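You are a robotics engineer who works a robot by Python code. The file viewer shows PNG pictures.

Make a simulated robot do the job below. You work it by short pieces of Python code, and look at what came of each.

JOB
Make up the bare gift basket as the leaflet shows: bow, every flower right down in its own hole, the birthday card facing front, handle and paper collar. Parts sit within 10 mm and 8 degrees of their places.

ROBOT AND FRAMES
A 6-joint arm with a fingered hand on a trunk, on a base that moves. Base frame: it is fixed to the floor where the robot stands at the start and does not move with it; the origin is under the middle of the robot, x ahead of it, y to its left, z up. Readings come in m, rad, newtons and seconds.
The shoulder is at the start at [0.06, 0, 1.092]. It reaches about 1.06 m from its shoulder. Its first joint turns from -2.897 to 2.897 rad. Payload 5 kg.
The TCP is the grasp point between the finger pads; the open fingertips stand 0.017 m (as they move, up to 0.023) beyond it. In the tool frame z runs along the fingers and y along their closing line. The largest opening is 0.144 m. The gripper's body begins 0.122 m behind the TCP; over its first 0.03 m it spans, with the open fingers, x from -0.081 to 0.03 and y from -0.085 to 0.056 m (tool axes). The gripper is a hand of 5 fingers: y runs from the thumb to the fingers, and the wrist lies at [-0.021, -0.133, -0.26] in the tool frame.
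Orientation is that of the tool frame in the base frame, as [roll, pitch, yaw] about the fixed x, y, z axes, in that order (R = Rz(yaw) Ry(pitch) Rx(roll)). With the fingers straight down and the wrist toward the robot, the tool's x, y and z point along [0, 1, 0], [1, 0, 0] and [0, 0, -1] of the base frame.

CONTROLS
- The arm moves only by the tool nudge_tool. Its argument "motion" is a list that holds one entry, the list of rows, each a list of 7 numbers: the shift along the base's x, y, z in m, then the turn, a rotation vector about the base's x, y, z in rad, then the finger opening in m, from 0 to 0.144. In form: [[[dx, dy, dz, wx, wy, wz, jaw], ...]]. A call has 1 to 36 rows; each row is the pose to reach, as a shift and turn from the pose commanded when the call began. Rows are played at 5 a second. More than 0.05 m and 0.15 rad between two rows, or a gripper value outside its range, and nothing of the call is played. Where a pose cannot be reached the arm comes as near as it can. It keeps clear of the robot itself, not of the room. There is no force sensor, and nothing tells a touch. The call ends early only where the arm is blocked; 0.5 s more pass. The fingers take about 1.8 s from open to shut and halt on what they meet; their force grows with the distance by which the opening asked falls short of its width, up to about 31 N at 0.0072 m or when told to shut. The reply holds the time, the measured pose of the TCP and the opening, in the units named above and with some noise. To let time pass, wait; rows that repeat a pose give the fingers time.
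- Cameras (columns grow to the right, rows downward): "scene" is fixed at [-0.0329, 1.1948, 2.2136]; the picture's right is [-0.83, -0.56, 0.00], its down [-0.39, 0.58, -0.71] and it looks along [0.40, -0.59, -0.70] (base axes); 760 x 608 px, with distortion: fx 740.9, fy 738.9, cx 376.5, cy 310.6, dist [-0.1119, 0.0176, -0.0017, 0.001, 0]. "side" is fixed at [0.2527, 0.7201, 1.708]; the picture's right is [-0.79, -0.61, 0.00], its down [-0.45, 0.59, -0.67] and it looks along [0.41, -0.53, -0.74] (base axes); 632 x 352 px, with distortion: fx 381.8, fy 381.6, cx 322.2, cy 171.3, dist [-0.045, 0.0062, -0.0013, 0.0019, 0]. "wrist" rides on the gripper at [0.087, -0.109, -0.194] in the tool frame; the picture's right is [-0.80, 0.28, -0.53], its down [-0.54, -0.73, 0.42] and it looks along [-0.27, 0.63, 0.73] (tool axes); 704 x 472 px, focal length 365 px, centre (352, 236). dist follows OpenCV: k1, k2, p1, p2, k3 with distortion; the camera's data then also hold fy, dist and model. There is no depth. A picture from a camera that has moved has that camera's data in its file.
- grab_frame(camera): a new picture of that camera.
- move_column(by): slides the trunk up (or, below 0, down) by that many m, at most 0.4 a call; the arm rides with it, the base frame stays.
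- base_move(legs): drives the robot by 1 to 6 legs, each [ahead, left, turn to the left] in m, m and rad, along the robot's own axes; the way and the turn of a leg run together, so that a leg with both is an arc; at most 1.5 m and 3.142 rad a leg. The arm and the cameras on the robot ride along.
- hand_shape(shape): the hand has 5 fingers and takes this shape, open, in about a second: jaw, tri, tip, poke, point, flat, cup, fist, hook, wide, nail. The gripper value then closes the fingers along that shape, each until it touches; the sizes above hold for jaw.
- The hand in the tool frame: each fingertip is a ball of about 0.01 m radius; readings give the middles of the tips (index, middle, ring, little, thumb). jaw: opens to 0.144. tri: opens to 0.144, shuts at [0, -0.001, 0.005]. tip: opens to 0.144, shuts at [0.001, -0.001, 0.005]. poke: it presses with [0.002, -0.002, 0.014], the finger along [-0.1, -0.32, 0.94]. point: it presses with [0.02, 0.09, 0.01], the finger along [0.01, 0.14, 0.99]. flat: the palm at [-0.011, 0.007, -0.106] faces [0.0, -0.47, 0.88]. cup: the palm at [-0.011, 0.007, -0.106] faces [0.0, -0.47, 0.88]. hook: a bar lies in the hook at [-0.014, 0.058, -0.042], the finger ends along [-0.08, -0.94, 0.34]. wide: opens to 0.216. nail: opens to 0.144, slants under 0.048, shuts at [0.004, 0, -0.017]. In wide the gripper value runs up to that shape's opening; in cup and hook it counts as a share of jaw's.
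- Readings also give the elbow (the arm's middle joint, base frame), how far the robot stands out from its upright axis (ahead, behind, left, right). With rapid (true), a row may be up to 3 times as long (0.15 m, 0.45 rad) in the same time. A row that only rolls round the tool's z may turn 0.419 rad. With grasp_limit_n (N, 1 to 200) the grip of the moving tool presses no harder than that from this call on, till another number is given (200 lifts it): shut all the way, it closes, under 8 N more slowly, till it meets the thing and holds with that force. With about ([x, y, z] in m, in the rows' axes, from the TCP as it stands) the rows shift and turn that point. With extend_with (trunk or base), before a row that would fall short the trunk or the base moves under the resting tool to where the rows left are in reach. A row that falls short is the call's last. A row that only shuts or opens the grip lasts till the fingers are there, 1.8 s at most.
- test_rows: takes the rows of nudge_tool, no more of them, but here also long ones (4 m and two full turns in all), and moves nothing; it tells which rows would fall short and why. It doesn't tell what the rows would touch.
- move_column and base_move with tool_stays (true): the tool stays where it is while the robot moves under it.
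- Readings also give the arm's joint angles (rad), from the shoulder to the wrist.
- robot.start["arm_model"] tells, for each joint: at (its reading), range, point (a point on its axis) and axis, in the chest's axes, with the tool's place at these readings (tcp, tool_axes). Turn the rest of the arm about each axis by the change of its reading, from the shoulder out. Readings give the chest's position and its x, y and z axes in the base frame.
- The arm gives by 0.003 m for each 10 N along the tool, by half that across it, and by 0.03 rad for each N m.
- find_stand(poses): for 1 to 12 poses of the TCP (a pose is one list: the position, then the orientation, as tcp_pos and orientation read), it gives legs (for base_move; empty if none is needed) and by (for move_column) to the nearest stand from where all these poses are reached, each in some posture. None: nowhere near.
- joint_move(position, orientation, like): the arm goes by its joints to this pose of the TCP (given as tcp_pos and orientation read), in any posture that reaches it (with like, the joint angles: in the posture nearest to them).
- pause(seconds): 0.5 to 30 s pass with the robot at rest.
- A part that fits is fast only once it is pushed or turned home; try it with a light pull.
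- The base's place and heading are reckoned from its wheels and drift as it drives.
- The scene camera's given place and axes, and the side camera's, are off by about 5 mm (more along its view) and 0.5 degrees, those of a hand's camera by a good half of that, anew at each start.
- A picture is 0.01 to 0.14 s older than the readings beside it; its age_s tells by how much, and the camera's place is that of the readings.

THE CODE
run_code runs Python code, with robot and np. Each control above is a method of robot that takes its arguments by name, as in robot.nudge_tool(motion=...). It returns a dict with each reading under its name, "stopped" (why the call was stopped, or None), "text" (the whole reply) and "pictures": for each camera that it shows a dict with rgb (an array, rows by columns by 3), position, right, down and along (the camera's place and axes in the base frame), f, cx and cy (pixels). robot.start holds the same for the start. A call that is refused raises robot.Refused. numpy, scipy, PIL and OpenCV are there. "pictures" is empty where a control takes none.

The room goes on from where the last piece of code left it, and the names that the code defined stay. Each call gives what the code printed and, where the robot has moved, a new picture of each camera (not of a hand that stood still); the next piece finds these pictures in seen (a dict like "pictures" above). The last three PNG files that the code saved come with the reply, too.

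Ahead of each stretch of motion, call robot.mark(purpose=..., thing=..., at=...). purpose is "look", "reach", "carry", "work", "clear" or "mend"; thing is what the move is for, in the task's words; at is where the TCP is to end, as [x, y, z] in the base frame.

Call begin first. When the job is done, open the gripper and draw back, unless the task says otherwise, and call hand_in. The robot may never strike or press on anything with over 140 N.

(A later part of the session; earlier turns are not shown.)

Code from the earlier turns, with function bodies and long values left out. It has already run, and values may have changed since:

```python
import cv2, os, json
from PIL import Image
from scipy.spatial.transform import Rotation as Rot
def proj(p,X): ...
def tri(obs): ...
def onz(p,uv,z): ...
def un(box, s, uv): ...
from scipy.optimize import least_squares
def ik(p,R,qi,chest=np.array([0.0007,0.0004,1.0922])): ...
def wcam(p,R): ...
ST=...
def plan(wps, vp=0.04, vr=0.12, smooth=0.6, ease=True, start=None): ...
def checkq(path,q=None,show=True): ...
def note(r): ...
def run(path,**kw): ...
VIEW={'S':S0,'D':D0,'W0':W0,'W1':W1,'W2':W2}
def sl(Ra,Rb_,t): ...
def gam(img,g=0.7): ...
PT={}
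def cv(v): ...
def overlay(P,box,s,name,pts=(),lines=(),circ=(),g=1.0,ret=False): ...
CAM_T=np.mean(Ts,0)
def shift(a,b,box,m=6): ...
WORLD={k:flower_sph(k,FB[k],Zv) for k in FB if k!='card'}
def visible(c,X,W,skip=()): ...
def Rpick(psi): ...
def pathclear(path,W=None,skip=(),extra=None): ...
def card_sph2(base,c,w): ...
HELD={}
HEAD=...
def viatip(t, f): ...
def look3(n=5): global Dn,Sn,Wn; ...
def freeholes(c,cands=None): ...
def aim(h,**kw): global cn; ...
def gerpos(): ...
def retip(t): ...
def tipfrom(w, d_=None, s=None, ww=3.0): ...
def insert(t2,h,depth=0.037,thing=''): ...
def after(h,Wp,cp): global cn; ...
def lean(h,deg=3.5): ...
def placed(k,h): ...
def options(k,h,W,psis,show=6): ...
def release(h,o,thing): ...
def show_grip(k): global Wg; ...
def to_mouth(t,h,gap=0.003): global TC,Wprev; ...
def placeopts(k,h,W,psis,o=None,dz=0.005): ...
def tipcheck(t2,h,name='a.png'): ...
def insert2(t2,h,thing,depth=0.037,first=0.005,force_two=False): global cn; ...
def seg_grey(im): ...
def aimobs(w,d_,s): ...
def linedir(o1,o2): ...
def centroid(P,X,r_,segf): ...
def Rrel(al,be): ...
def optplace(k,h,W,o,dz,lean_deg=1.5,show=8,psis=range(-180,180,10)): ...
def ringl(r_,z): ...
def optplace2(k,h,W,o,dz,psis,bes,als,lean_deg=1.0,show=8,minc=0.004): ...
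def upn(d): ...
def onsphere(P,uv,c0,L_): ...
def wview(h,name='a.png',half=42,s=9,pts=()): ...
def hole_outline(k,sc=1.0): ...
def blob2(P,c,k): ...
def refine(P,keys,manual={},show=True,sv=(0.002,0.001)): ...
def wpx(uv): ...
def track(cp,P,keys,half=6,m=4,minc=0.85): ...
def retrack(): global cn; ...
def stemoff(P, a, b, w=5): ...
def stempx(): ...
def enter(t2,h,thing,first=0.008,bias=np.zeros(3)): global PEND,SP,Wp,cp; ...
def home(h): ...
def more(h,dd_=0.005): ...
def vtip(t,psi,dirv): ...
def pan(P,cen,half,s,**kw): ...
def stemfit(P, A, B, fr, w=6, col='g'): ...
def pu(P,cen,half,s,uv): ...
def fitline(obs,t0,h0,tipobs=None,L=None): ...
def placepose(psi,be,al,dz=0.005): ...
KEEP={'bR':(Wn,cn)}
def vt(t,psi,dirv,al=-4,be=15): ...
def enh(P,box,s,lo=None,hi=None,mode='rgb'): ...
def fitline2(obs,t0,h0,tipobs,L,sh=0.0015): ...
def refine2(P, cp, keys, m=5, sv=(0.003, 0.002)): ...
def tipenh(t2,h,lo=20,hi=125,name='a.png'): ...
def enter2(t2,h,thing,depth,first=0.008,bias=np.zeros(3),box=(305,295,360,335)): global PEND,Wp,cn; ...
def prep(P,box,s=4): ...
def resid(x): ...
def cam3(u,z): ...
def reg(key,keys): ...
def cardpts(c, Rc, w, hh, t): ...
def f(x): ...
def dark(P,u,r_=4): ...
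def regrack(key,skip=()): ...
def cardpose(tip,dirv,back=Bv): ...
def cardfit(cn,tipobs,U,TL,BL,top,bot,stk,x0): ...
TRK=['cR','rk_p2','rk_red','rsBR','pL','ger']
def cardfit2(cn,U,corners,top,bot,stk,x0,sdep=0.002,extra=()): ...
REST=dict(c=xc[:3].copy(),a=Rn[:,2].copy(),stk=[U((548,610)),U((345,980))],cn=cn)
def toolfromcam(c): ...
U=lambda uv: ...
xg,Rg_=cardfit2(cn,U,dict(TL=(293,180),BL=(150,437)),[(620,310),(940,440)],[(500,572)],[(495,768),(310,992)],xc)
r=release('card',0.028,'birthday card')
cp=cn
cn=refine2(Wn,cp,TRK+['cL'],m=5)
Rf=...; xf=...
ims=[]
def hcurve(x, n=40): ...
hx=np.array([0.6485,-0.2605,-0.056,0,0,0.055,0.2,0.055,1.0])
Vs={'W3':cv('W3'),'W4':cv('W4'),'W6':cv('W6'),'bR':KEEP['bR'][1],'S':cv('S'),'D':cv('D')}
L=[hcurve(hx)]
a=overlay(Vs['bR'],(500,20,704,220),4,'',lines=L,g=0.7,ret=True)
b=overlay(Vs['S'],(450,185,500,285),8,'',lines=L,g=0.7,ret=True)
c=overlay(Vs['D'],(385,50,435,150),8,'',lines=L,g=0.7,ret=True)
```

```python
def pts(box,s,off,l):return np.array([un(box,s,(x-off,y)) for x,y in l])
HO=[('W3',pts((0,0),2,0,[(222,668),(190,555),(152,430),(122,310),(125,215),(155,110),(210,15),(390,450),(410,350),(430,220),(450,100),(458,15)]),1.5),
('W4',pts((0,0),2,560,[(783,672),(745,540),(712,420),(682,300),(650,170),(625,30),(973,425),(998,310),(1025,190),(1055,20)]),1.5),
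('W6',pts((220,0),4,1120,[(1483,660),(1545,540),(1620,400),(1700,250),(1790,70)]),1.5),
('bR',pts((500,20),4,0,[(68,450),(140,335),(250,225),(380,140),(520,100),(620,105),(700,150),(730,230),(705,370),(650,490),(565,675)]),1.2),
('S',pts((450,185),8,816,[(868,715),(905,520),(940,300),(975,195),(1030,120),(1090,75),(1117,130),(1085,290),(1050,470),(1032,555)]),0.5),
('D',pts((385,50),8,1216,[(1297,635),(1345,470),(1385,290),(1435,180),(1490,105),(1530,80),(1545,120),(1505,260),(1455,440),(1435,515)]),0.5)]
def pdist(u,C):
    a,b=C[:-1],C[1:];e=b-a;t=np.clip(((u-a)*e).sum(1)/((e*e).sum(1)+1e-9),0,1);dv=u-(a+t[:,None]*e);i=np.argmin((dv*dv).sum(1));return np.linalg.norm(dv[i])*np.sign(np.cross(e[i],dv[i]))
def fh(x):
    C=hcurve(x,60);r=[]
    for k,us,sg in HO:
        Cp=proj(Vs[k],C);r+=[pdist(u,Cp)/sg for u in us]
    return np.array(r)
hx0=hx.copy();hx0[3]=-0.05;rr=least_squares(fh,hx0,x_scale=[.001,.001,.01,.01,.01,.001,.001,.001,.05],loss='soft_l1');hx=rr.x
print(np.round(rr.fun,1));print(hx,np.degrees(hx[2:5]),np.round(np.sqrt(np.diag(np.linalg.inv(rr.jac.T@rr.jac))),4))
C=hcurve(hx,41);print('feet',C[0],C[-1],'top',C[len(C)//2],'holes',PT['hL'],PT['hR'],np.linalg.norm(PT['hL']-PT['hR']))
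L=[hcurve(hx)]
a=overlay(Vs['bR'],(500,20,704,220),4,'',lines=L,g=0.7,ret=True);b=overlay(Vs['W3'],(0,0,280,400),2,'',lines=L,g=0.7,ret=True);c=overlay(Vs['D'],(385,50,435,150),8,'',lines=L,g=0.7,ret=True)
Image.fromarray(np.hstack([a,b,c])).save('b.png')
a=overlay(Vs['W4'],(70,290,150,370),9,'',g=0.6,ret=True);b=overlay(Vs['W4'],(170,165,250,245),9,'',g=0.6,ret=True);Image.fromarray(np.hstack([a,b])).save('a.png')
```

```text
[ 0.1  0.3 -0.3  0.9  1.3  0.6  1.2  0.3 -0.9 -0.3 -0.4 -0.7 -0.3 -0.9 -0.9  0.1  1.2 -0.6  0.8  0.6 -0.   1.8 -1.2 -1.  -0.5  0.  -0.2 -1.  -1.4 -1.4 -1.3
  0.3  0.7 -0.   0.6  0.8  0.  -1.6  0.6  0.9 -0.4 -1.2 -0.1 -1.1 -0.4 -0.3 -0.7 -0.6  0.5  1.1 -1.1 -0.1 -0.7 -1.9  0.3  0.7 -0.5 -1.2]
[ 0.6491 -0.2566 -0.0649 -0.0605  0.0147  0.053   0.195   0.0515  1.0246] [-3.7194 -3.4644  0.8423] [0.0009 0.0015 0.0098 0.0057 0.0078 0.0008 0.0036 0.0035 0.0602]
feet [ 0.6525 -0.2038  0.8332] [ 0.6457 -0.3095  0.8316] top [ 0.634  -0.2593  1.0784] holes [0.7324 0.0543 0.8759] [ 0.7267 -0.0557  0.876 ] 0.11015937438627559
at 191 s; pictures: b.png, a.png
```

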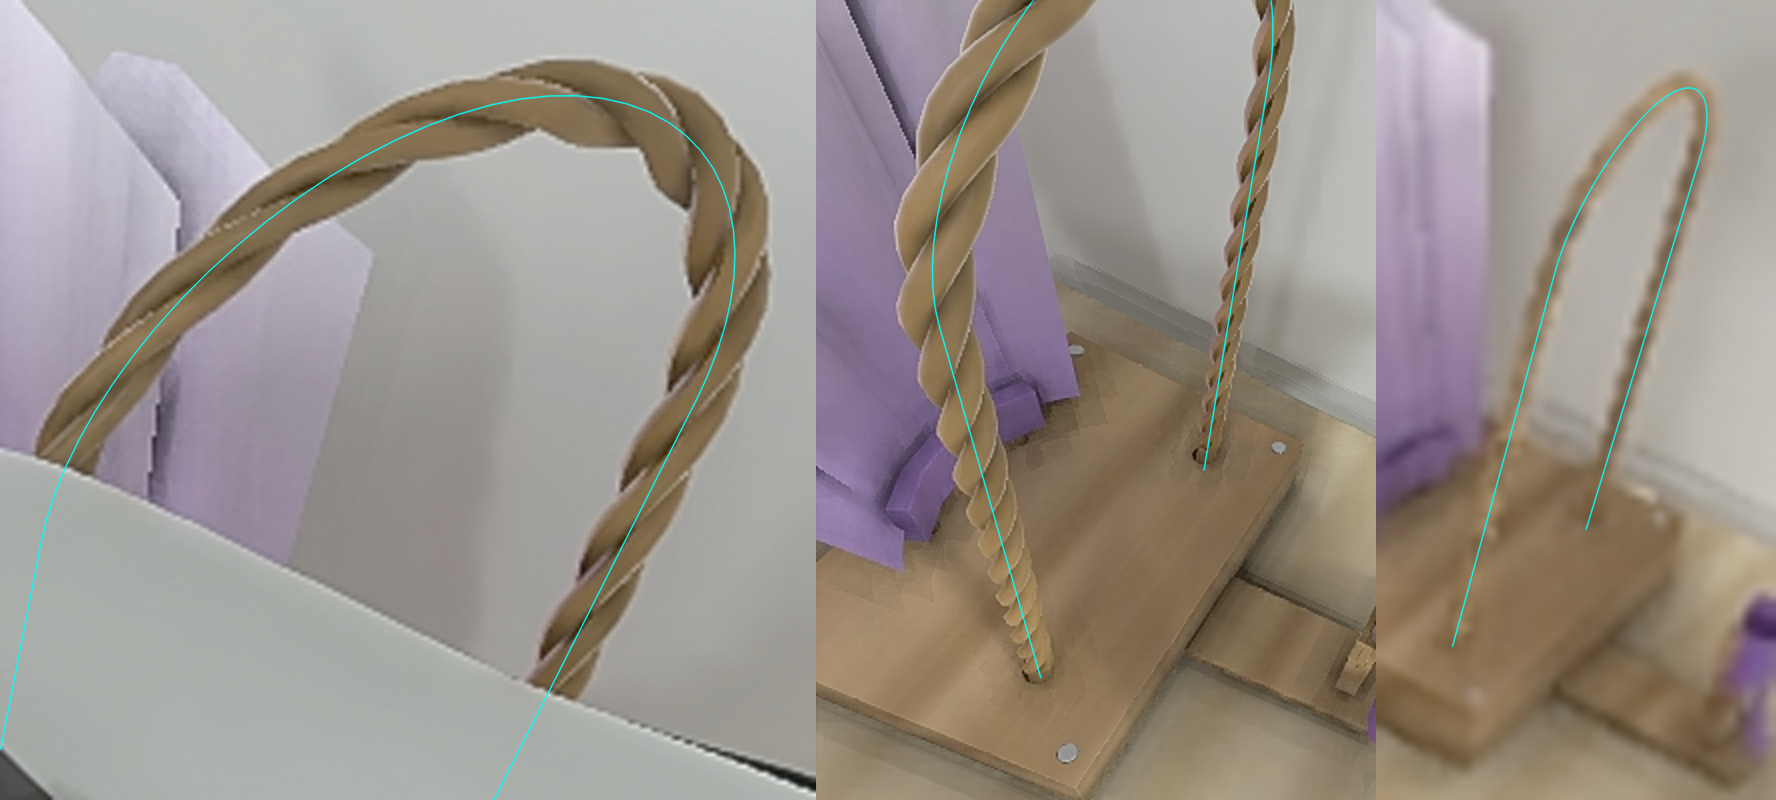

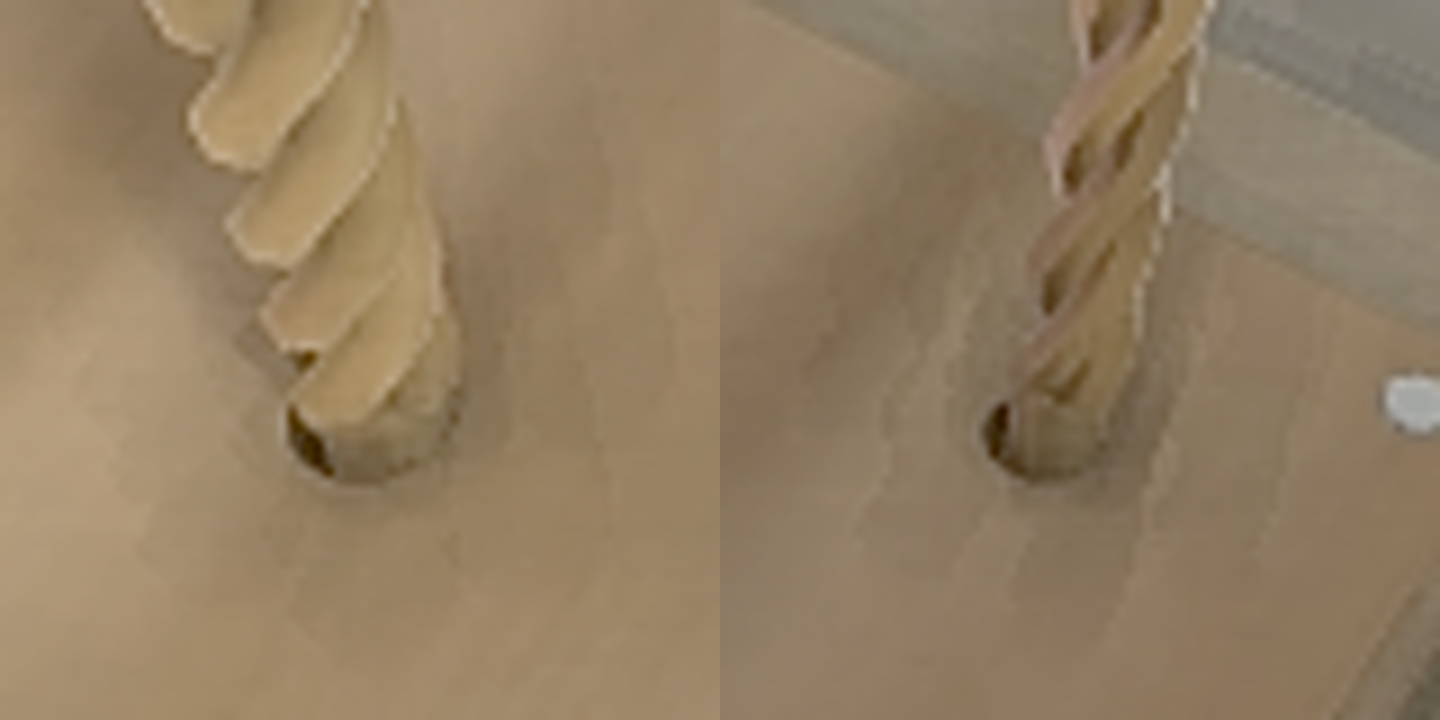

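```python
look3(10);Pd,Ps=cv(Dn),cv(Sn)
def hsph(C,r_=0.006):
    out=[]
    for a,b in zip(C[:-1],C[1:]):out+=[[*(a+(b-a)*t),r_] for t in np.linspace(0,1,max(2,int(np.linalg.norm(b-a)/0.008)+1))[:-1]]
    return out
WORLD['handle']=hsph(hcurve(hx,20))
for k in WORLD:
    if k.startswith('in_'):print(k,np.round(WORLD[k][-1],4))
hc=(PT['hL']+PT['hR'])/2;HT=0.2755
for al in(-8,-4,0,5,10,15):
  for be in(-5,0,5):
    R=Rpick(-3.2)@Rrel(al,be);p=hc+[0,0,HT+0.008+0.005];cam=p+R@CAM_T;wc=wcam(p,R);q,e=ik(p,R,[0,0.3,0,1.4,0,1.2,0],ST['chest']+[0,0,0.2])
    print(al,be,[(visible(cam,PT[k],WORLD),np.round(proj(wc,PT[k])[0]).tolist()) for k in('hL','hR','cL','cR')],np.round(q[[1,3,4,5]],2))
```

```text
in_ger [ 0.7068 -0.0033  1.0266  0.022 ]
in_pR [ 0.6827 -0.086   1.0042  0.023 ]
in_pL [0.6947 0.0839 0.9998 0.024 ]
in_gR [ 0.6203 -0.033   0.9872  0.026 ]
in_gL [0.6233 0.0409 0.9854 0.026 ]
in_bL [0.627  0.102  0.9528 0.026 ]
in_bR [ 0.6168 -0.0916  0.9529  0.026 ]
in_red [0.5777 0.0076 0.9541 0.024 ]
in_card [0.7242 0.2161 1.0081 0.005 ]
-8 -5 [((-0.01, 'in_pL'), [141.0, 380.0]), ((-0.004, 'in_ger'), [229.0, 422.0]), ((0.015, 'rim'), [181.0, 369.0]), ((-0.004, 'in_ger'), [217.0, 387.0])] [ 0.18  1.73 -0.41  0.53]
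-8 0 [((-0.005, 'in_pL'), [161.0, 391.0]), ((-0.003, 'in_ger'), [249.0, 431.0]), ((0.011, 'in_ger'), [200.0, 379.0]), ((-0.006, 'in_ger'), [236.0, 396.0])] [ 0.18  1.74 -0.18  0.51]
-8 5 [((-0.0, 'in_pL'), [182.0, 401.0]), ((-0.003, 'in_ger'), [268.0, 439.0]), ((0.005, 'in_ger'), [219.0, 388.0]), ((-0.012, 'in_ger'), [255.0, 405.0])] [0.18 1.74 0.06 0.51]
-4 -5 [((-0.008, 'in_pL'), [152.0, 363.0]), ((-0.006, 'in_ger'), [237.0, 405.0]), ((0.015, 'rim'), [191.0, 353.0]), ((-0.003, 'in_ger'), [225.0, 371.0])] [ 0.22  1.66 -0.39  0.65]
-4 0 [((-0.004, 'in_pL'), [172.0, 374.0]), ((-0.005, 'in_ger'), [256.0, 413.0]), ((0.01, 'in_ger'), [209.0, 363.0]), ((-0.006, 'in_ger'), [244.0, 380.0])] [ 0.22  1.66 -0.2   0.64]
-4 5 [((0.001, 'in_pL'), [191.0, 384.0]), ((-0.002, 'in_ger'), [275.0, 421.0]), ((0.004, 'in_ger'), [227.0, 372.0]), ((-0.012, 'in_ger'), [262.0, 389.0])] [ 0.22  1.67 -0.01  0.63]
0 -5 [((-0.006, 'in_pL'), [163.0, 346.0]), ((-0.01, 'in_ger'), [244.0, 388.0]), ((0.014, 'rim'), [200.0, 337.0]), ((-0.001, 'in_ger'), [234.0, 356.0])] [ 0.26  1.57 -0.38  0.78]
0 0 [((-0.002, 'in_pL'), [182.0, 357.0]), ((-0.009, 'in_ger'), [263.0, 397.0]), ((0.01, 'in_ger'), [218.0, 347.0]), ((-0.005, 'in_ger'), [251.0, 365.0])] [ 0.26  1.58 -0.22  0.76]
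0 5 [((0.002, 'in_pL'), [201.0, 367.0]), ((-0.006, 'in_ger'), [281.0, 405.0]), ((0.005, 'in_ger'), [235.0, 357.0]), ((-0.01, 'in_ger'), [269.0, 373.0])] [ 0.26  1.58 -0.07  0.76]
5 -5 [((-0.003, 'in_pL'), [176.0, 327.0]), ((-0.016, 'in_ger'), [254.0, 369.0]), ((0.014, 'rim'), [212.0, 319.0]), ((-0.002, 'in_ger'), [244.0, 337.0])] [ 0.33  1.46 -0.39  0.93]
5 0 [((0.001, 'in_pL'), [194.0, 338.0]), ((-0.013, 'in_ger'), [272.0, 377.0]), ((0.01, 'in_ger'), [229.0, 329.0]), ((-0.002, 'in_ger'), [261.0, 346.0])] [ 0.32  1.47 -0.26  0.92]
5 5 [((0.005, 'in_pL'), [212.0, 348.0]), ((-0.008, 'in_ger'), [290.0, 385.0]), ((0.005, 'in_ger'), [245.0, 338.0]), ((-0.005, 'in_ger'), [278.0, 354.0])] [ 0.32  1.48 -0.13  0.91]
10 -5 [((0.001, 'in_pL'), [189.0, 308.0]), ((-0.02, 'in_ger'), [263.0, 351.0]), ((0.014, 'rim'), [223.0, 301.0]), ((-0.005, 'in_ger'), [255.0, 320.0])] [ 0.4   1.35 -0.42  1.09]
10 0 [((0.004, 'in_pL'), [206.0, 319.0]), ((-0.014, 'in_ger'), [280.0, 359.0]), ((0.012, 'in_ger'), [239.0, 311.0]), ((-0.001, 'in_ger'), [271.0, 329.0])] [ 0.39  1.35 -0.31  1.08]
10 5 [((0.008, 'in_pL'), [223.0, 329.0]), ((-0.009, 'in_ger'), [298.0, 366.0]), ((0.007, 'in_ger'), [255.0, 320.0]), ((0.0, 'in_ger'), [287.0, 337.0])] [ 0.39  1.36 -0.19  1.08]
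15 -5 [((0.005, 'in_pL'), [201.0, 291.0]), ((-0.016, 'in_ger'), [273.0, 333.0]), ((0.013, 'rim'), [235.0, 285.0]), ((-0.007, 'in_ger'), [265.0, 303.0])] [ 0.47  1.22 -0.46  1.26]
15 0 [((0.008, 'in_pL'), [217.0, 302.0]), ((-0.012, 'in_ger'), [289.0, 341.0]), ((0.013, 'rim'), [250.0, 294.0]), ((-0.005, 'in_ger'), [280.0, 312.0])] [ 0.47  1.23 -0.36  1.25]
15 5 [((0.011, 'in_pL'), [233.0, 312.0]), ((-0.007, 'in_ger'), [306.0, 349.0]), ((0.009, 'in_ger'), [265.0, 303.0]), ((-0.004, 'in_ger'), [295.0, 319.0])] [ 0.47  1.24 -0.26  1.24]
at 191 s; pictures: none, as the robot has not moved
```

```python
C=hcurve(hx,41);top=C[len(C)//2];Rg=Rpick(np.degrees(hx[2]))@Rrel(12,0);pg=top-0.005*Rg[:,2]+[0,0,-0.001]
p0=ST['p'].copy();R0=ST['R'];a=Rf[:,2]
wps=[(p0+0.02*a,R0,0.03,0.012),(p0+0.05*a,R0,0.034,0.025),(np.array([0.71,0.185,1.125]),sl(R0,Rg,0.25),0.04),(np.array([0.66,-0.02,1.16]),sl(R0,Rg,0.75),0.05),(pg+[0,0.03,0.065],Rg,0.05),(pg+[0,0,0.04],Rg,0.05,0.02)]
path=plan(wps);Q=checkq(path);o=pathclear(path);print([(a_[0],a_[1][:5],a_[2]) for a_ in o])
print(ik(hc+[0,0,0.485],Rg,[0,0.3,0,1.4,0,1.2,0],ST['chest']+[0,0,0.21]))
assert min(a_[0] for a_ in o)>0.003
robot.mark(purpose='reach',thing='handle',at=list(map(float,pg)))
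r=run(path);look3(8);KEEP['overhandle']=(Wn,cv(Wn));Pd,Ps=cv(Dn),cv(Sn)
overlay(cv(Wn),(120,130,460,472),3,'a.png',lines=[hcurve(hx)],pts=[PT[k] for k in('sFL','sFR','sBR')],g=0.7)
cen=np.array([0.69,0.05,0.97]);a_=[pan(P,cen,hf,s,g=0.8) for P,hf,s in((Pd,62,6),(Ps,74,5))];Image.fromarray(np.hstack([a_[0][:740],a_[1]])).save('b.png')
```

```text
n 19 maxerr 0.0000 maxstep 0.10 min|q5| 1.49 end [ 0.51  0.42  0.    0.92 -0.33  1.69 -0.95]
min clearance (0.008, 'thumb', 'in_card') row 0 of 19
[(0.008, 'thumb', 'in_card'), (0.008, 'thumb', 'in_card'), (0.018, 'middl', 'in_card'), (0.03, 'middl', 'in_card'), (0.042, 'middl', 'in_card'), (0.049, 'index', 'in_card'), (0.062, 'index', 'in_card'), (0.088, 'index', 'in_card'), (0.085, 'middl', 'in_ger'), (0.085, 'index', 'in_ger'), (0.088, 'index', 'in_ger'), (0.091, 'index', 'in_ger'), (0.095, 'middl', 'collar'), (0.087, 'middl', 'collar'), (0.069, 'middl', 'handle'), (0.051, 'middl', 'handle'), (0.04, 'middl', 'handle'), (0.032, 'middl', 'handle'), (0.03, 'middl', 'handle')]
(array([ 0.0307,  0.5925,  0.    ,  0.5759, -0.6071,  1.8641, -0.5612]), np.float64(7.103433337417253e-12))
t 196.3 stop None tcp [ 0.6342 -0.2584  1.1199] err mm [-0.9  1.  -2.4] rot deg [ 0.01  0.12 -0.22] open 0.0476 q [ 0.51  0.41  0.    0.93 -0.33  1.68 -0.94]
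at 196 s; pictures: scene, wrist, side, a.png, b.png
```

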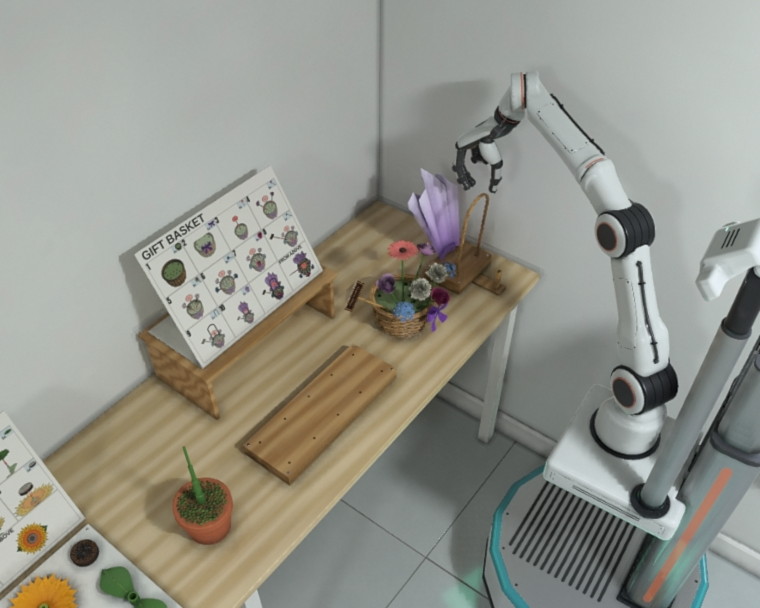

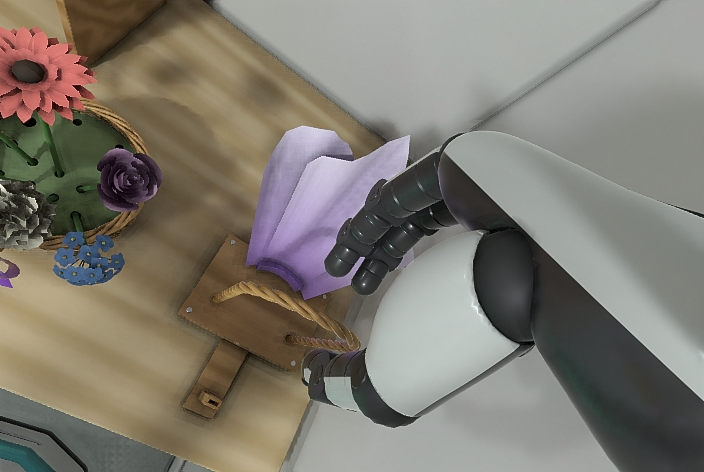

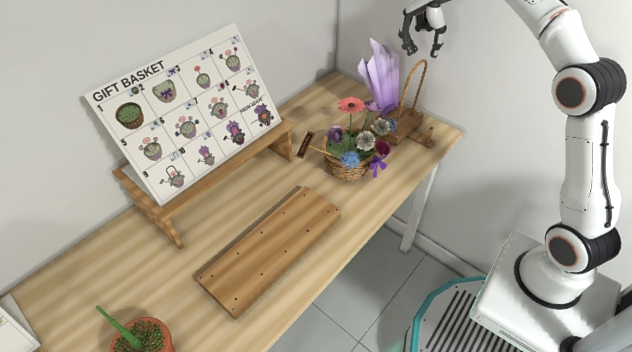

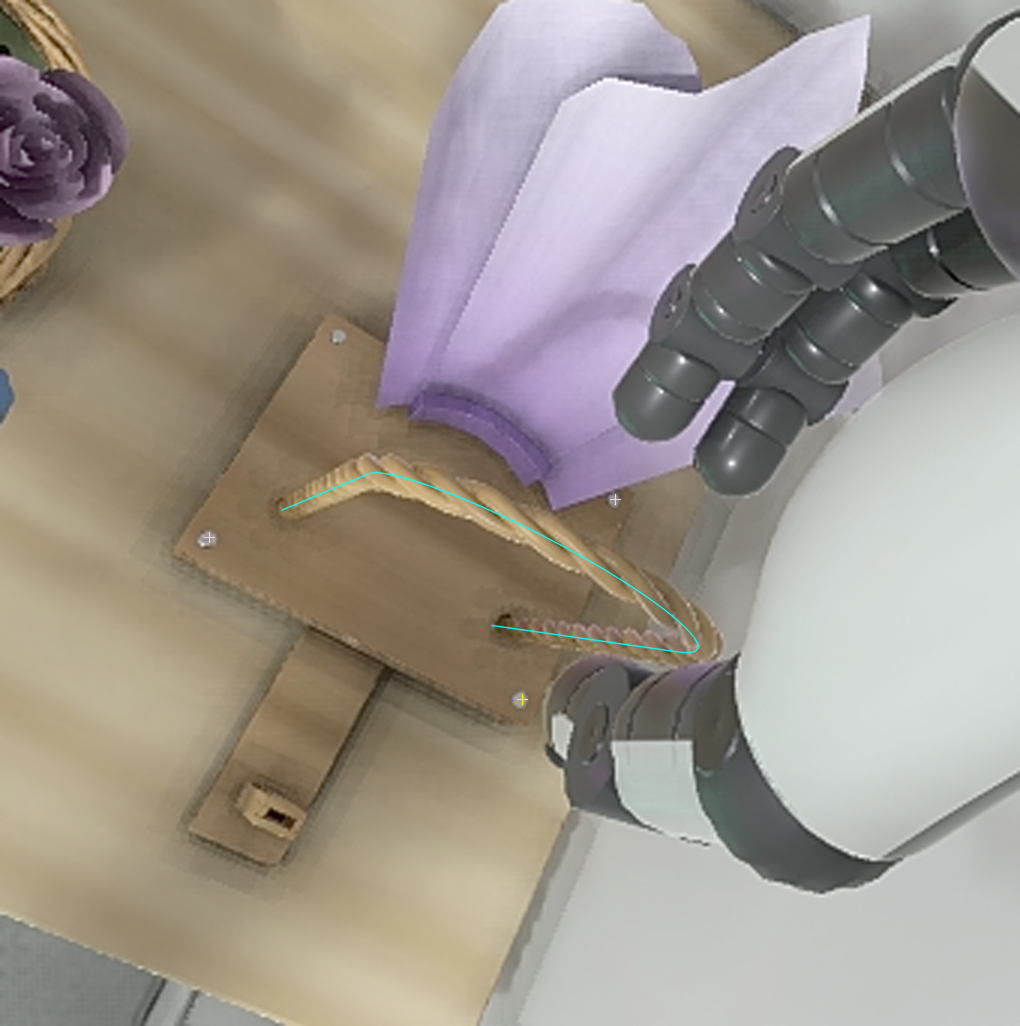

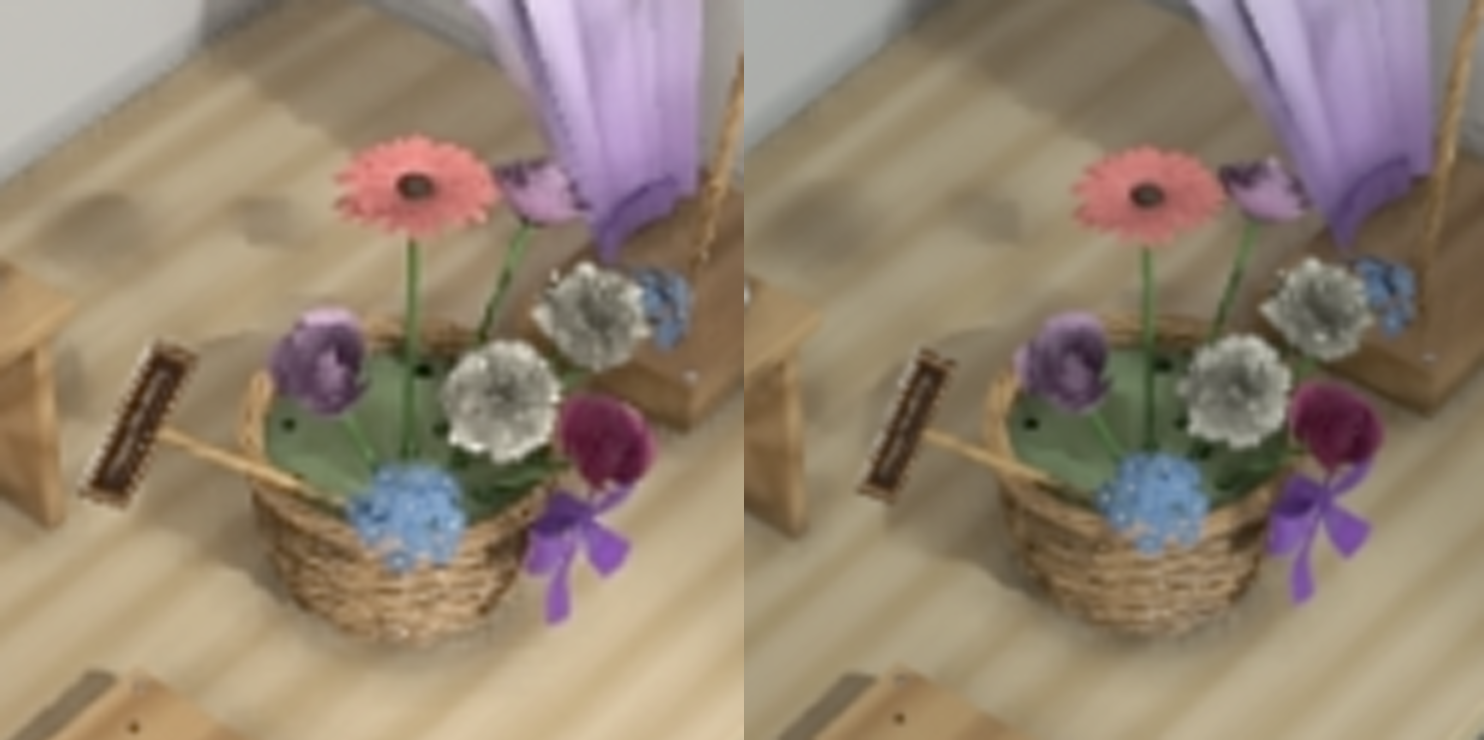

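```python
BG=dict(S=Sn,D=Dn)
coh=refine(Wn,['sFL','sFR','cL','hR'],{});KEEP['overhandle']=(Wn,coh)
print(HEAD,PT['gerC'])
views=[KEEP['bR'][1],KEEP['carddone'][1],coh,KEEP['overred2'][1],Pd,Ps]
rows=[]
for k in('pL','pR','gL','gR'):
    c_=np.array(WORLD['in_'+k][-1][:3]);row=[]
    for P in views:
        u=proj(P,c_)[0];sc=np.linalg.norm(c_-P['position'])/P['f'];hf=0.04/sc
        g=np.linspace(-hf,hf,280,dtype=np.float32);mx,my=np.meshgrid(g+np.float32(u[0]),g+np.float32(u[1]));im=cv2.remap(gam(P['rgb'],0.75),mx,my,cv2.INTER_CUBIC)
        T=lambda X:(proj(P,X)[0]-u)/hf*139.5+139.5
        dd_=(c_-PT[k])/np.linalg.norm(c_-PT[k])
        for s in(-0.02,0,0.012):cv2.drawMarker(im,tuple(np.round(T(c_+s*dd_)).astype(int).tolist()),(255,255,0),cv2.MARKER_CROSS,8,1)
        row.append(im)
    rows.append(np.hstack(row));print(k,np.linalg.norm(c_-PT[k]))
Image.fromarray(np.vstack(rows)).save('a.png')
```

```text
refine [ 0.1 -1.3 -0.6  0.1 -0.5  0.3] {'sFL': 0.2, 'sFR': 0.2, 'cL': 0.3, 'hR': 0.8}
{'p2': array([0.7133, 0.1987, 0.981 ]), 'red': array([0.6238, 0.2043, 0.9538]), 'g2': array([0.6259, 0.2905, 0.966 ]), 'p1': array([0.7318, 0.5385, 0.981 ]), 'g1': array([0.725 , 0.4547, 0.966 ]), 'b1': array([0.6409, 0.546 , 0.955 ]), 'b2': array([0.6313, 0.3764, 0.955 ])} [0.7206 0.3701 1.0013]
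pL 0.13675778664247382
pR 0.14300000000000004
gL 0.12340262204194224
gR 0.1251448521848018
at 196 s; pictures: a.png
```

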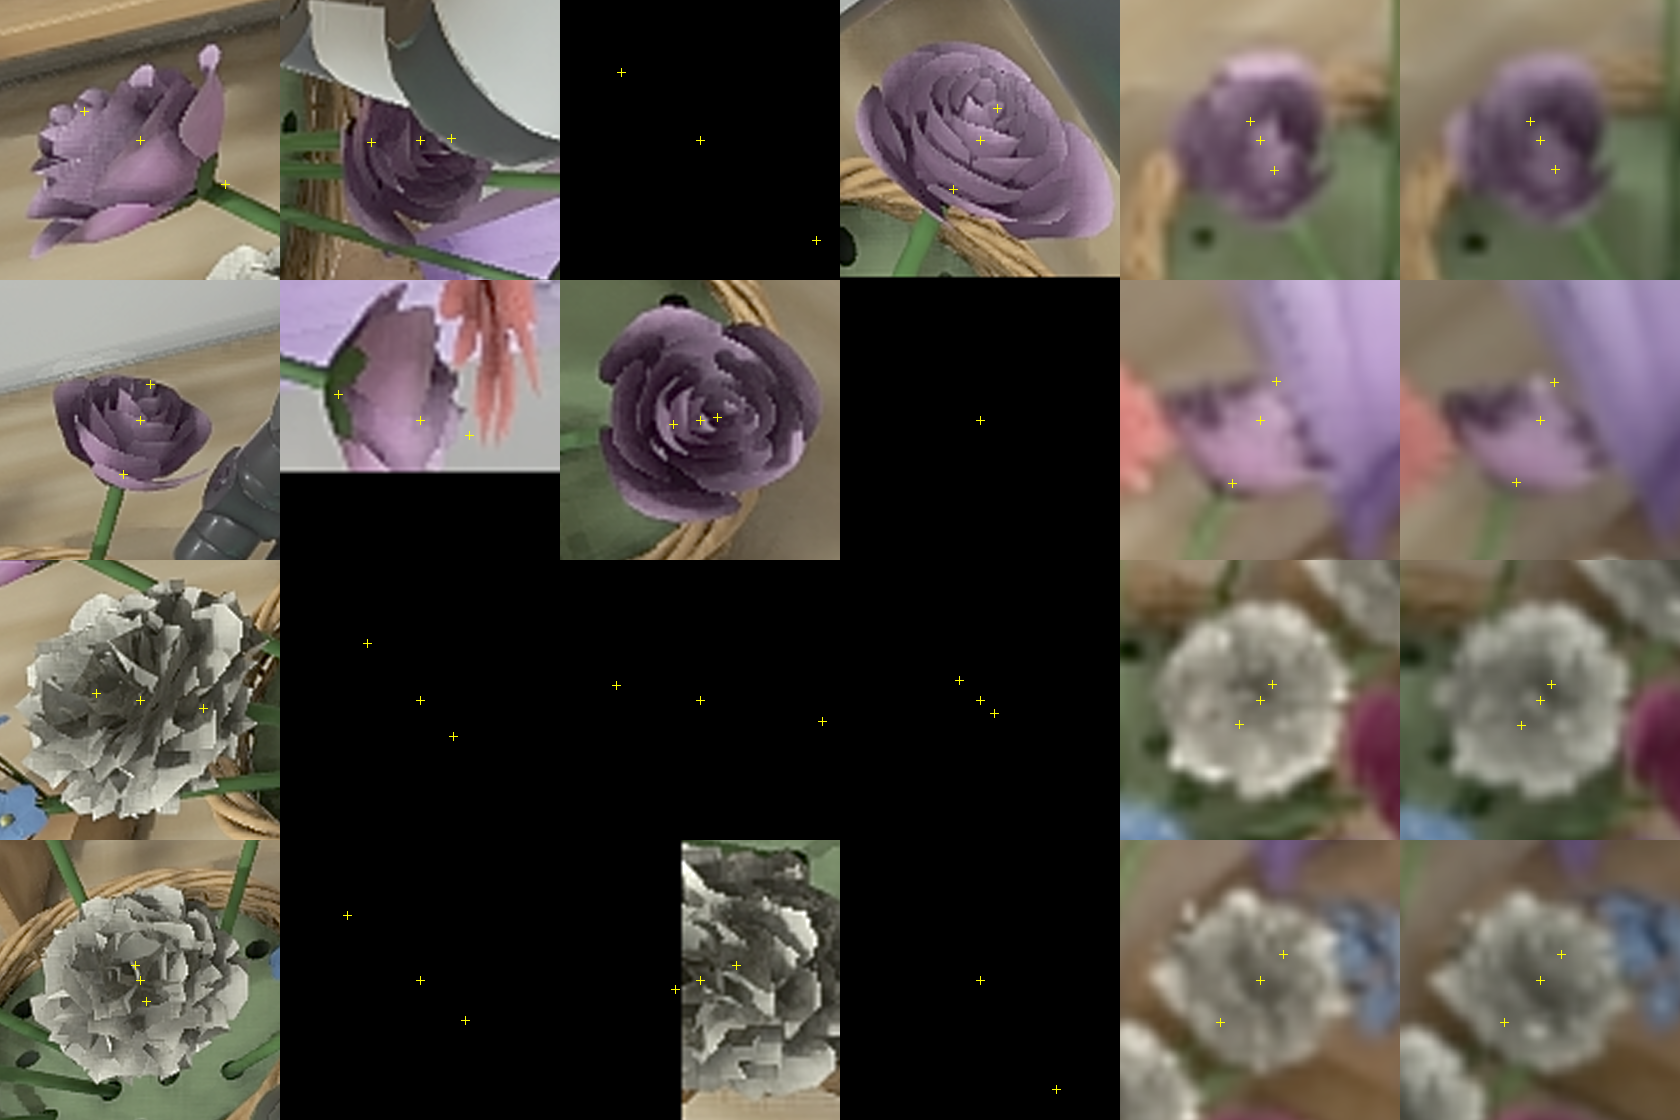

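```python
Vs['oh']=coh
HO.append(('oh',pts((120,130),3,0,[(290,507),(335,487),(385,470),(450,490),(520,522),(590,565),(655,597),(700,635),(640,640),(570,630),(510,623)]),0.8))
def fh2(y):
    x=hx.copy();x[[0,1,2,3,6,7]]=y[:6];x[4]=y[6];x[5]=0.055;x[8]=1.0;return np.r_[fh(x),y[6]/0.004]
rr=least_squares(fh2,np.r_[hx[[0,1,2,3,6,7]],0],x_scale=[.001,.001,.01,.01,.001,.001,.01],loss='soft_l1');y=rr.x;hx=hx.copy();hx[[0,1,2,3,6,7]]=y[:6];hx[4]=y[6];hx[5]=0.055;hx[8]=1
print(np.round(rr.fun,1));print(hx,np.degrees(hx[2:5]))
C=hcurve(hx,41);top=C[len(C)//2];print('feet',C[0],C[-1],'top',top)
for uv in[(288,507),(505,623)]:print([onz(coh,un((120,130),3,uv),z) for z in(0.8324,0.838)])
for uv in[(370,430),(1045-720,435)]:pass
print(tri([(Vs['W4'],un((70,290),9,(367,425))),(coh,un((120,130),3,(288,507)))]),tri([(Vs['W4'],un((170,165),9,(1047-720,437))),(coh,un((120,130),3,(505,623)))]))
overlay(coh,(180,240,400,400),5,'a.png',lines=[hcurve(hx)],pts=[top],g=0.7)
```

```text
[-0.6  0.3  0.4  1.5  1.   0.4  1.2  0.1 -1.2 -1.  -1.3 -1.5 -1.1 -1.  -0.3  1.3  3.  -0.7  0.4 -0.1 -1.   0.5 -0.8 -0.7 -0.2  0.3  0.1 -1.2 -1.9 -2.  -1.9
 -0.2  0.8  0.7  1.2  1.3  0.7 -0.7  0.5  1.  -0.1 -1.   0.3 -0.2 -0.8 -0.6 -0.8 -0.6  0.5  1.3 -0.8  0.  -0.4 -1.3 -0.1  0.3 -0.8 -1.5 -0.5 -0.2 -2.1 -1.8
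 -0.9  2.  -0.4  0.2  2.   2.3  1.9  1.1]
[ 0.6505 -0.2602 -0.0467 -0.0619  0.0043  0.055   0.191   0.0546  1.    ] [-2.6744 -3.5492  0.2456]
feet [ 0.6531 -0.2052  0.8326] [ 0.648  -0.3151  0.8322] top [ 0.6353 -0.2605  1.0776]
[array([ 0.6557, -0.2061,  0.8324]), array([ 0.6548, -0.2057,  0.838 ])]
[array([ 0.6498, -0.3154,  0.8324]), array([ 0.6489, -0.3138,  0.838 ])]
(array([ 0.6565, -0.2064,  0.8277]), [array([ 0.2, -0. ]), array([-0. , -0.1])]) (array([ 0.6489, -0.3148,  0.8349]), [array([-0.7, -0.1]), array([-0. ,  0.4])])
at 196 s; pictures: a.png
```

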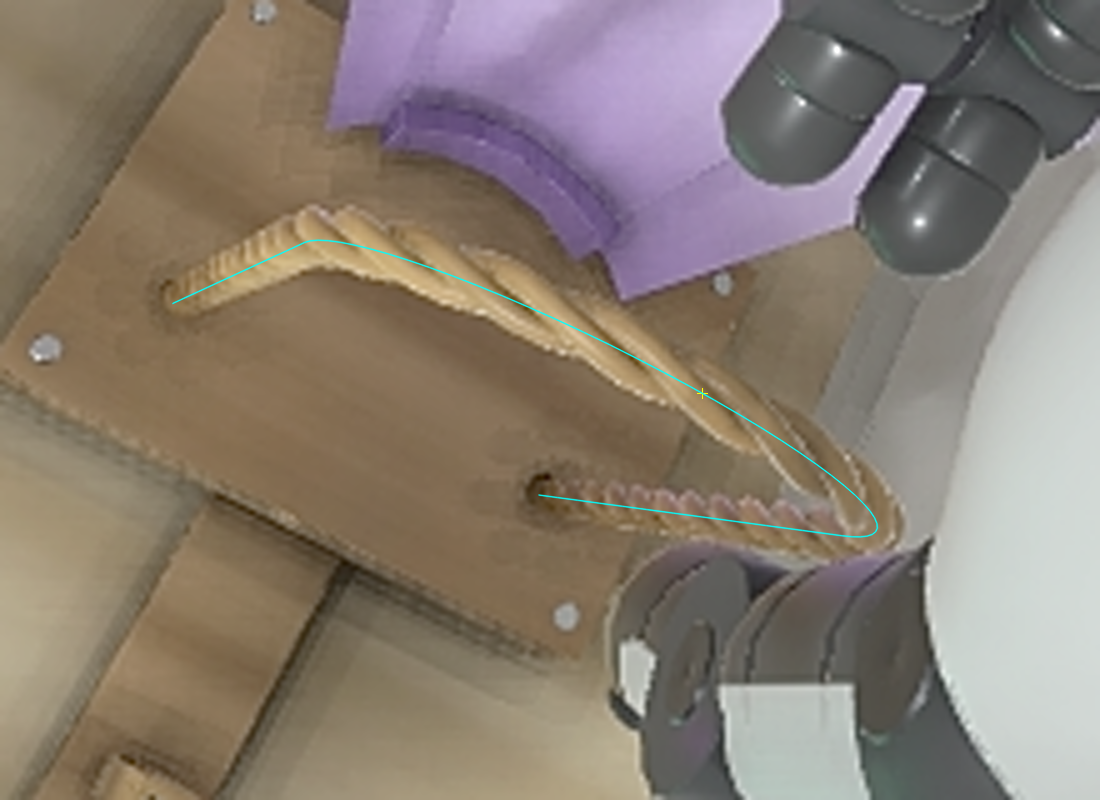

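```python
Rg=Rpick(-3.0)@Rrel(12,0);pg=top-0.005*Rg[:,2]+np.array([0.001,0,-0.0003])
robot.mark(purpose='reach',thing='handle',at=list(map(float,pg)))
path=plan([(pg,Rg,0.036,0.015)],smooth=0.4);path.append((pg,Rg,0.0))
r=run(path,grasp_limit_n=15);print(r['fingertips']);look3(8);Wg=Wn;cg=refine(Wn,['sFL','sFR','cL','hR'],{});KEEP['griphandle']=(Wn,cg)
overlay(cg,(180,240,400,400),5,'a.png',lines=[hcurve(hx)],pts=[top],g=0.7);Pd,Ps=cv(Dn),cv(Sn)
b=overlay(Ps,(450,175,510,275),8,'',lines=[hcurve(hx)],g=0.7,ret=True);c=overlay(Pd,(385,40,445,140),8,'',lines=[hcurve(hx)],g=0.7,ret=True);Image.fromarray(np.hstack([b,c])).save('b.png')
```

```text
t 199.4 stop None tcp [ 0.6389 -0.2606  1.0829] err mm [ 1.6 -0.   0.7] rot deg [ 0.34 -0.12  0.15] open 0.0055 q [ 0.51  0.39  0.    1.06 -0.26  1.55 -0.93]
[[0.0122, 0.0113, 0.0046], [-0.0115, 0.0109, 0.0054], [-0.035, -0.0097, -0.0818], [-0.0529, -0.011, -0.0899], [0.0001, -0.0143, 0.0041]]
refine [-2.2 -0.1 -0.  -0.2 -1.   0.4] {'sFL': 0.5, 'sFR': 0.5, 'cL': 0.2, 'hR': 0.7}
at 199 s; pictures: scene, wrist, side, a.png, b.png
```

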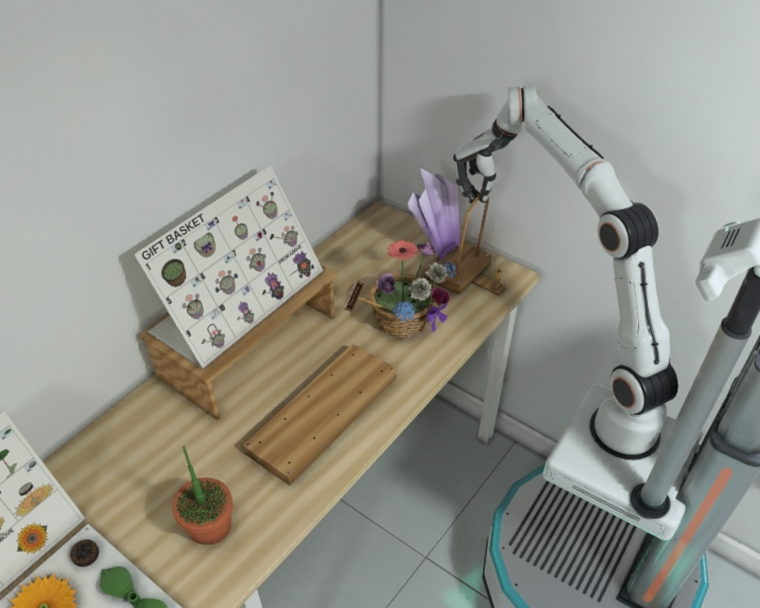

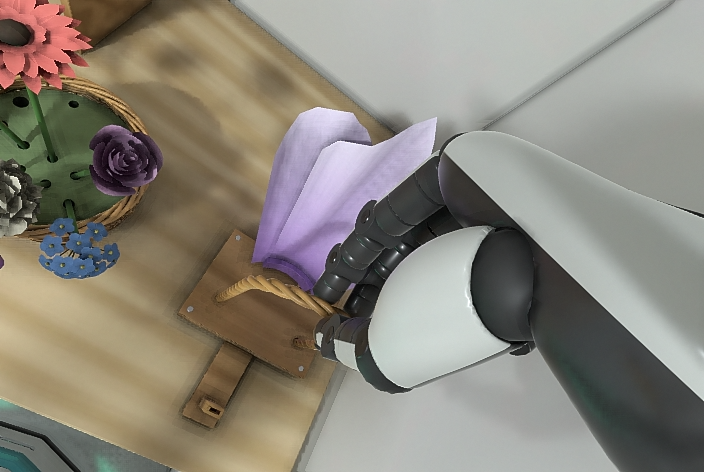

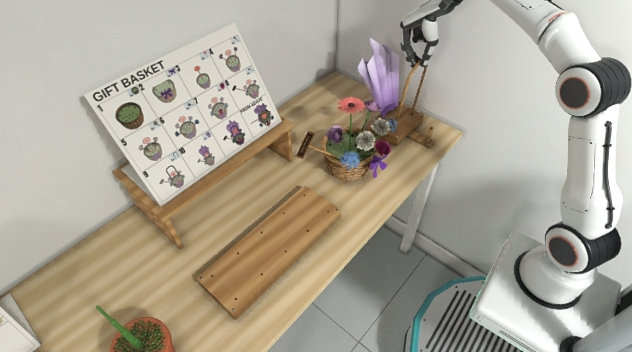

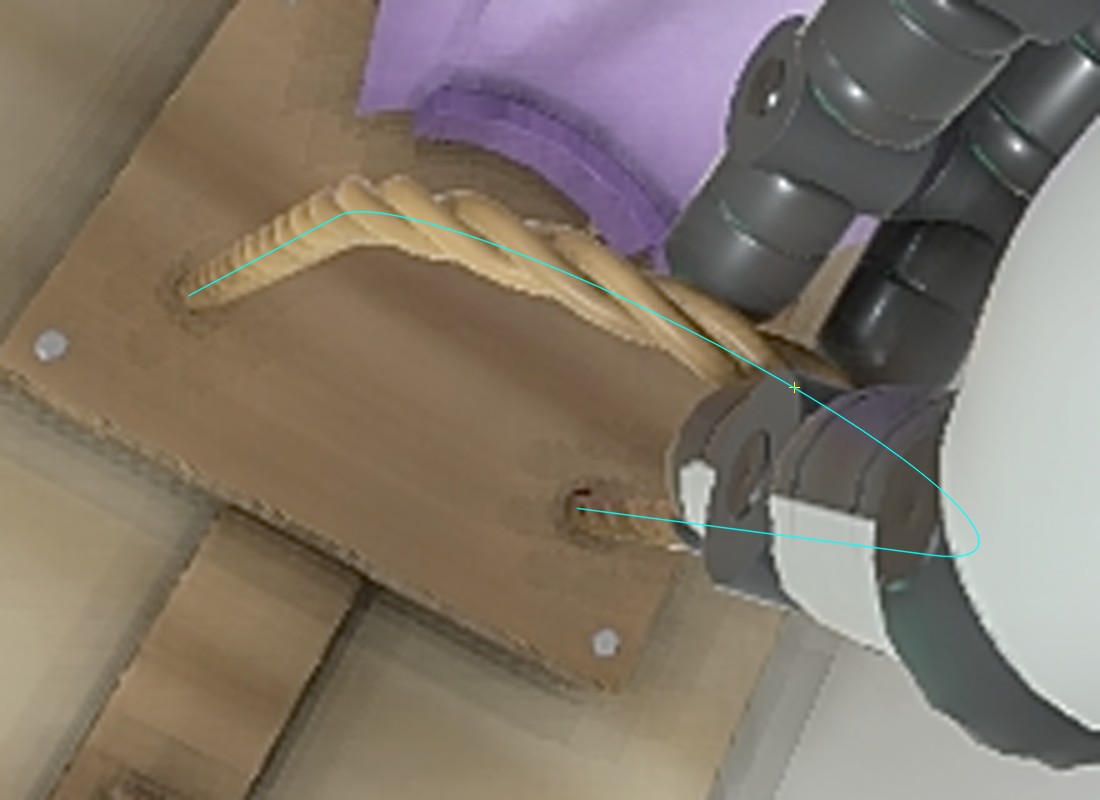

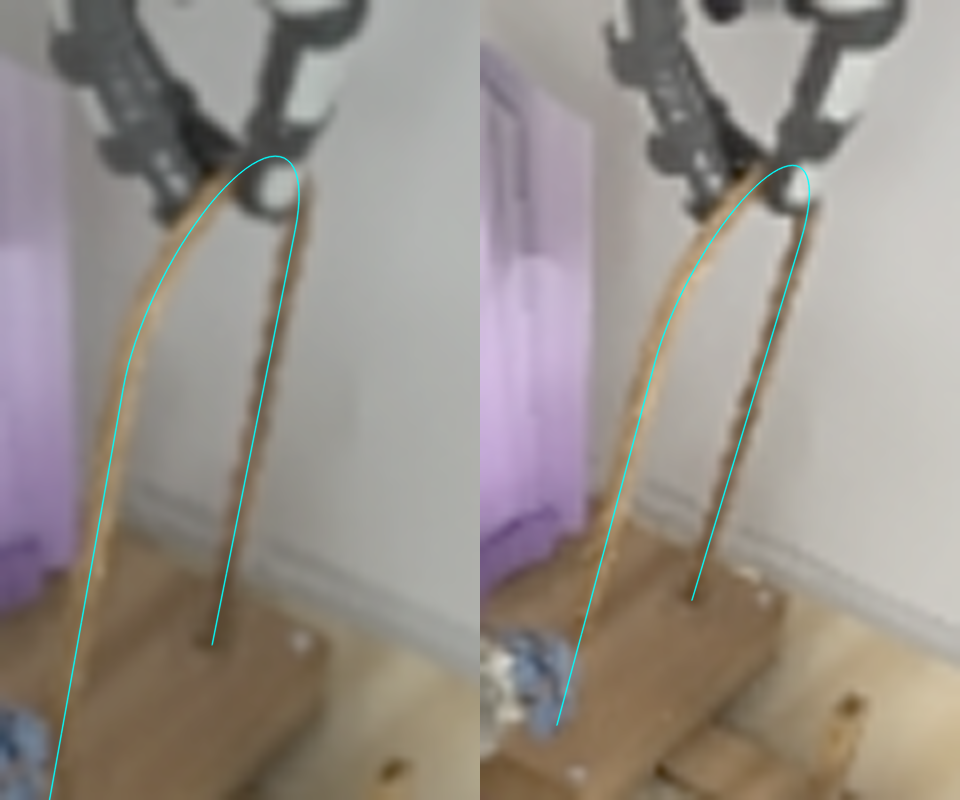

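```python
robot.mark(purpose='carry',thing='handle',at=list(map(float,ST['p']+[0,0,0.2])))
r=robot.move_column(by=0.2);note(r);ST['p']=ST['p']+np.array([0,0,0.2]);print(r['clock'],r['stopped'],'err',(ST['pm']-ST['p'])*1000,r['opening'],r['fingertips'],r['trunk travel left (down, up)'])
look3(8);cn=refine(Wn,['sFL','sFR','cL','hR','cR'],{});print(shift(Wg,Wn,(250,275,310,305)))
hx2=hx.copy();L=[hcurve(hx)+[0,0,0.2]];Pd,Ps=cv(Dn),cv(Sn)
overlay(cn,(180,240,400,400),5,'a.png',lines=L,g=0.7)
b=overlay(Ps,(460,110,530,235),7,'',lines=L,g=0.7,ret=True);c=overlay(Pd,(395,0,465,125),7,'',lines=L,g=0.7,ret=True);Image.fromarray(np.hstack([b,c])).save('b.png')
```

```text
202.3 None err [ 0.8752 -1.2361 -0.3697] 0.0046 [[0.0118, 0.012, 0.0058], [-0.012, 0.0116, 0.0054], [-0.0359, -0.0068, -0.0929], [-0.0521, -0.008, -0.1001], [0.0001, -0.0143, 0.0041]] [-0.571, 0.019]
refine [-1.1  0.1  0.1 -0.1 -0.3  0.1] {'sFL': 0.4, 'sFR': 0.1, 'cR': 0.0}
(array([4.625, 4.375]), 0.3)
at 202 s; pictures: scene, wrist, side, a.png, b.png
```

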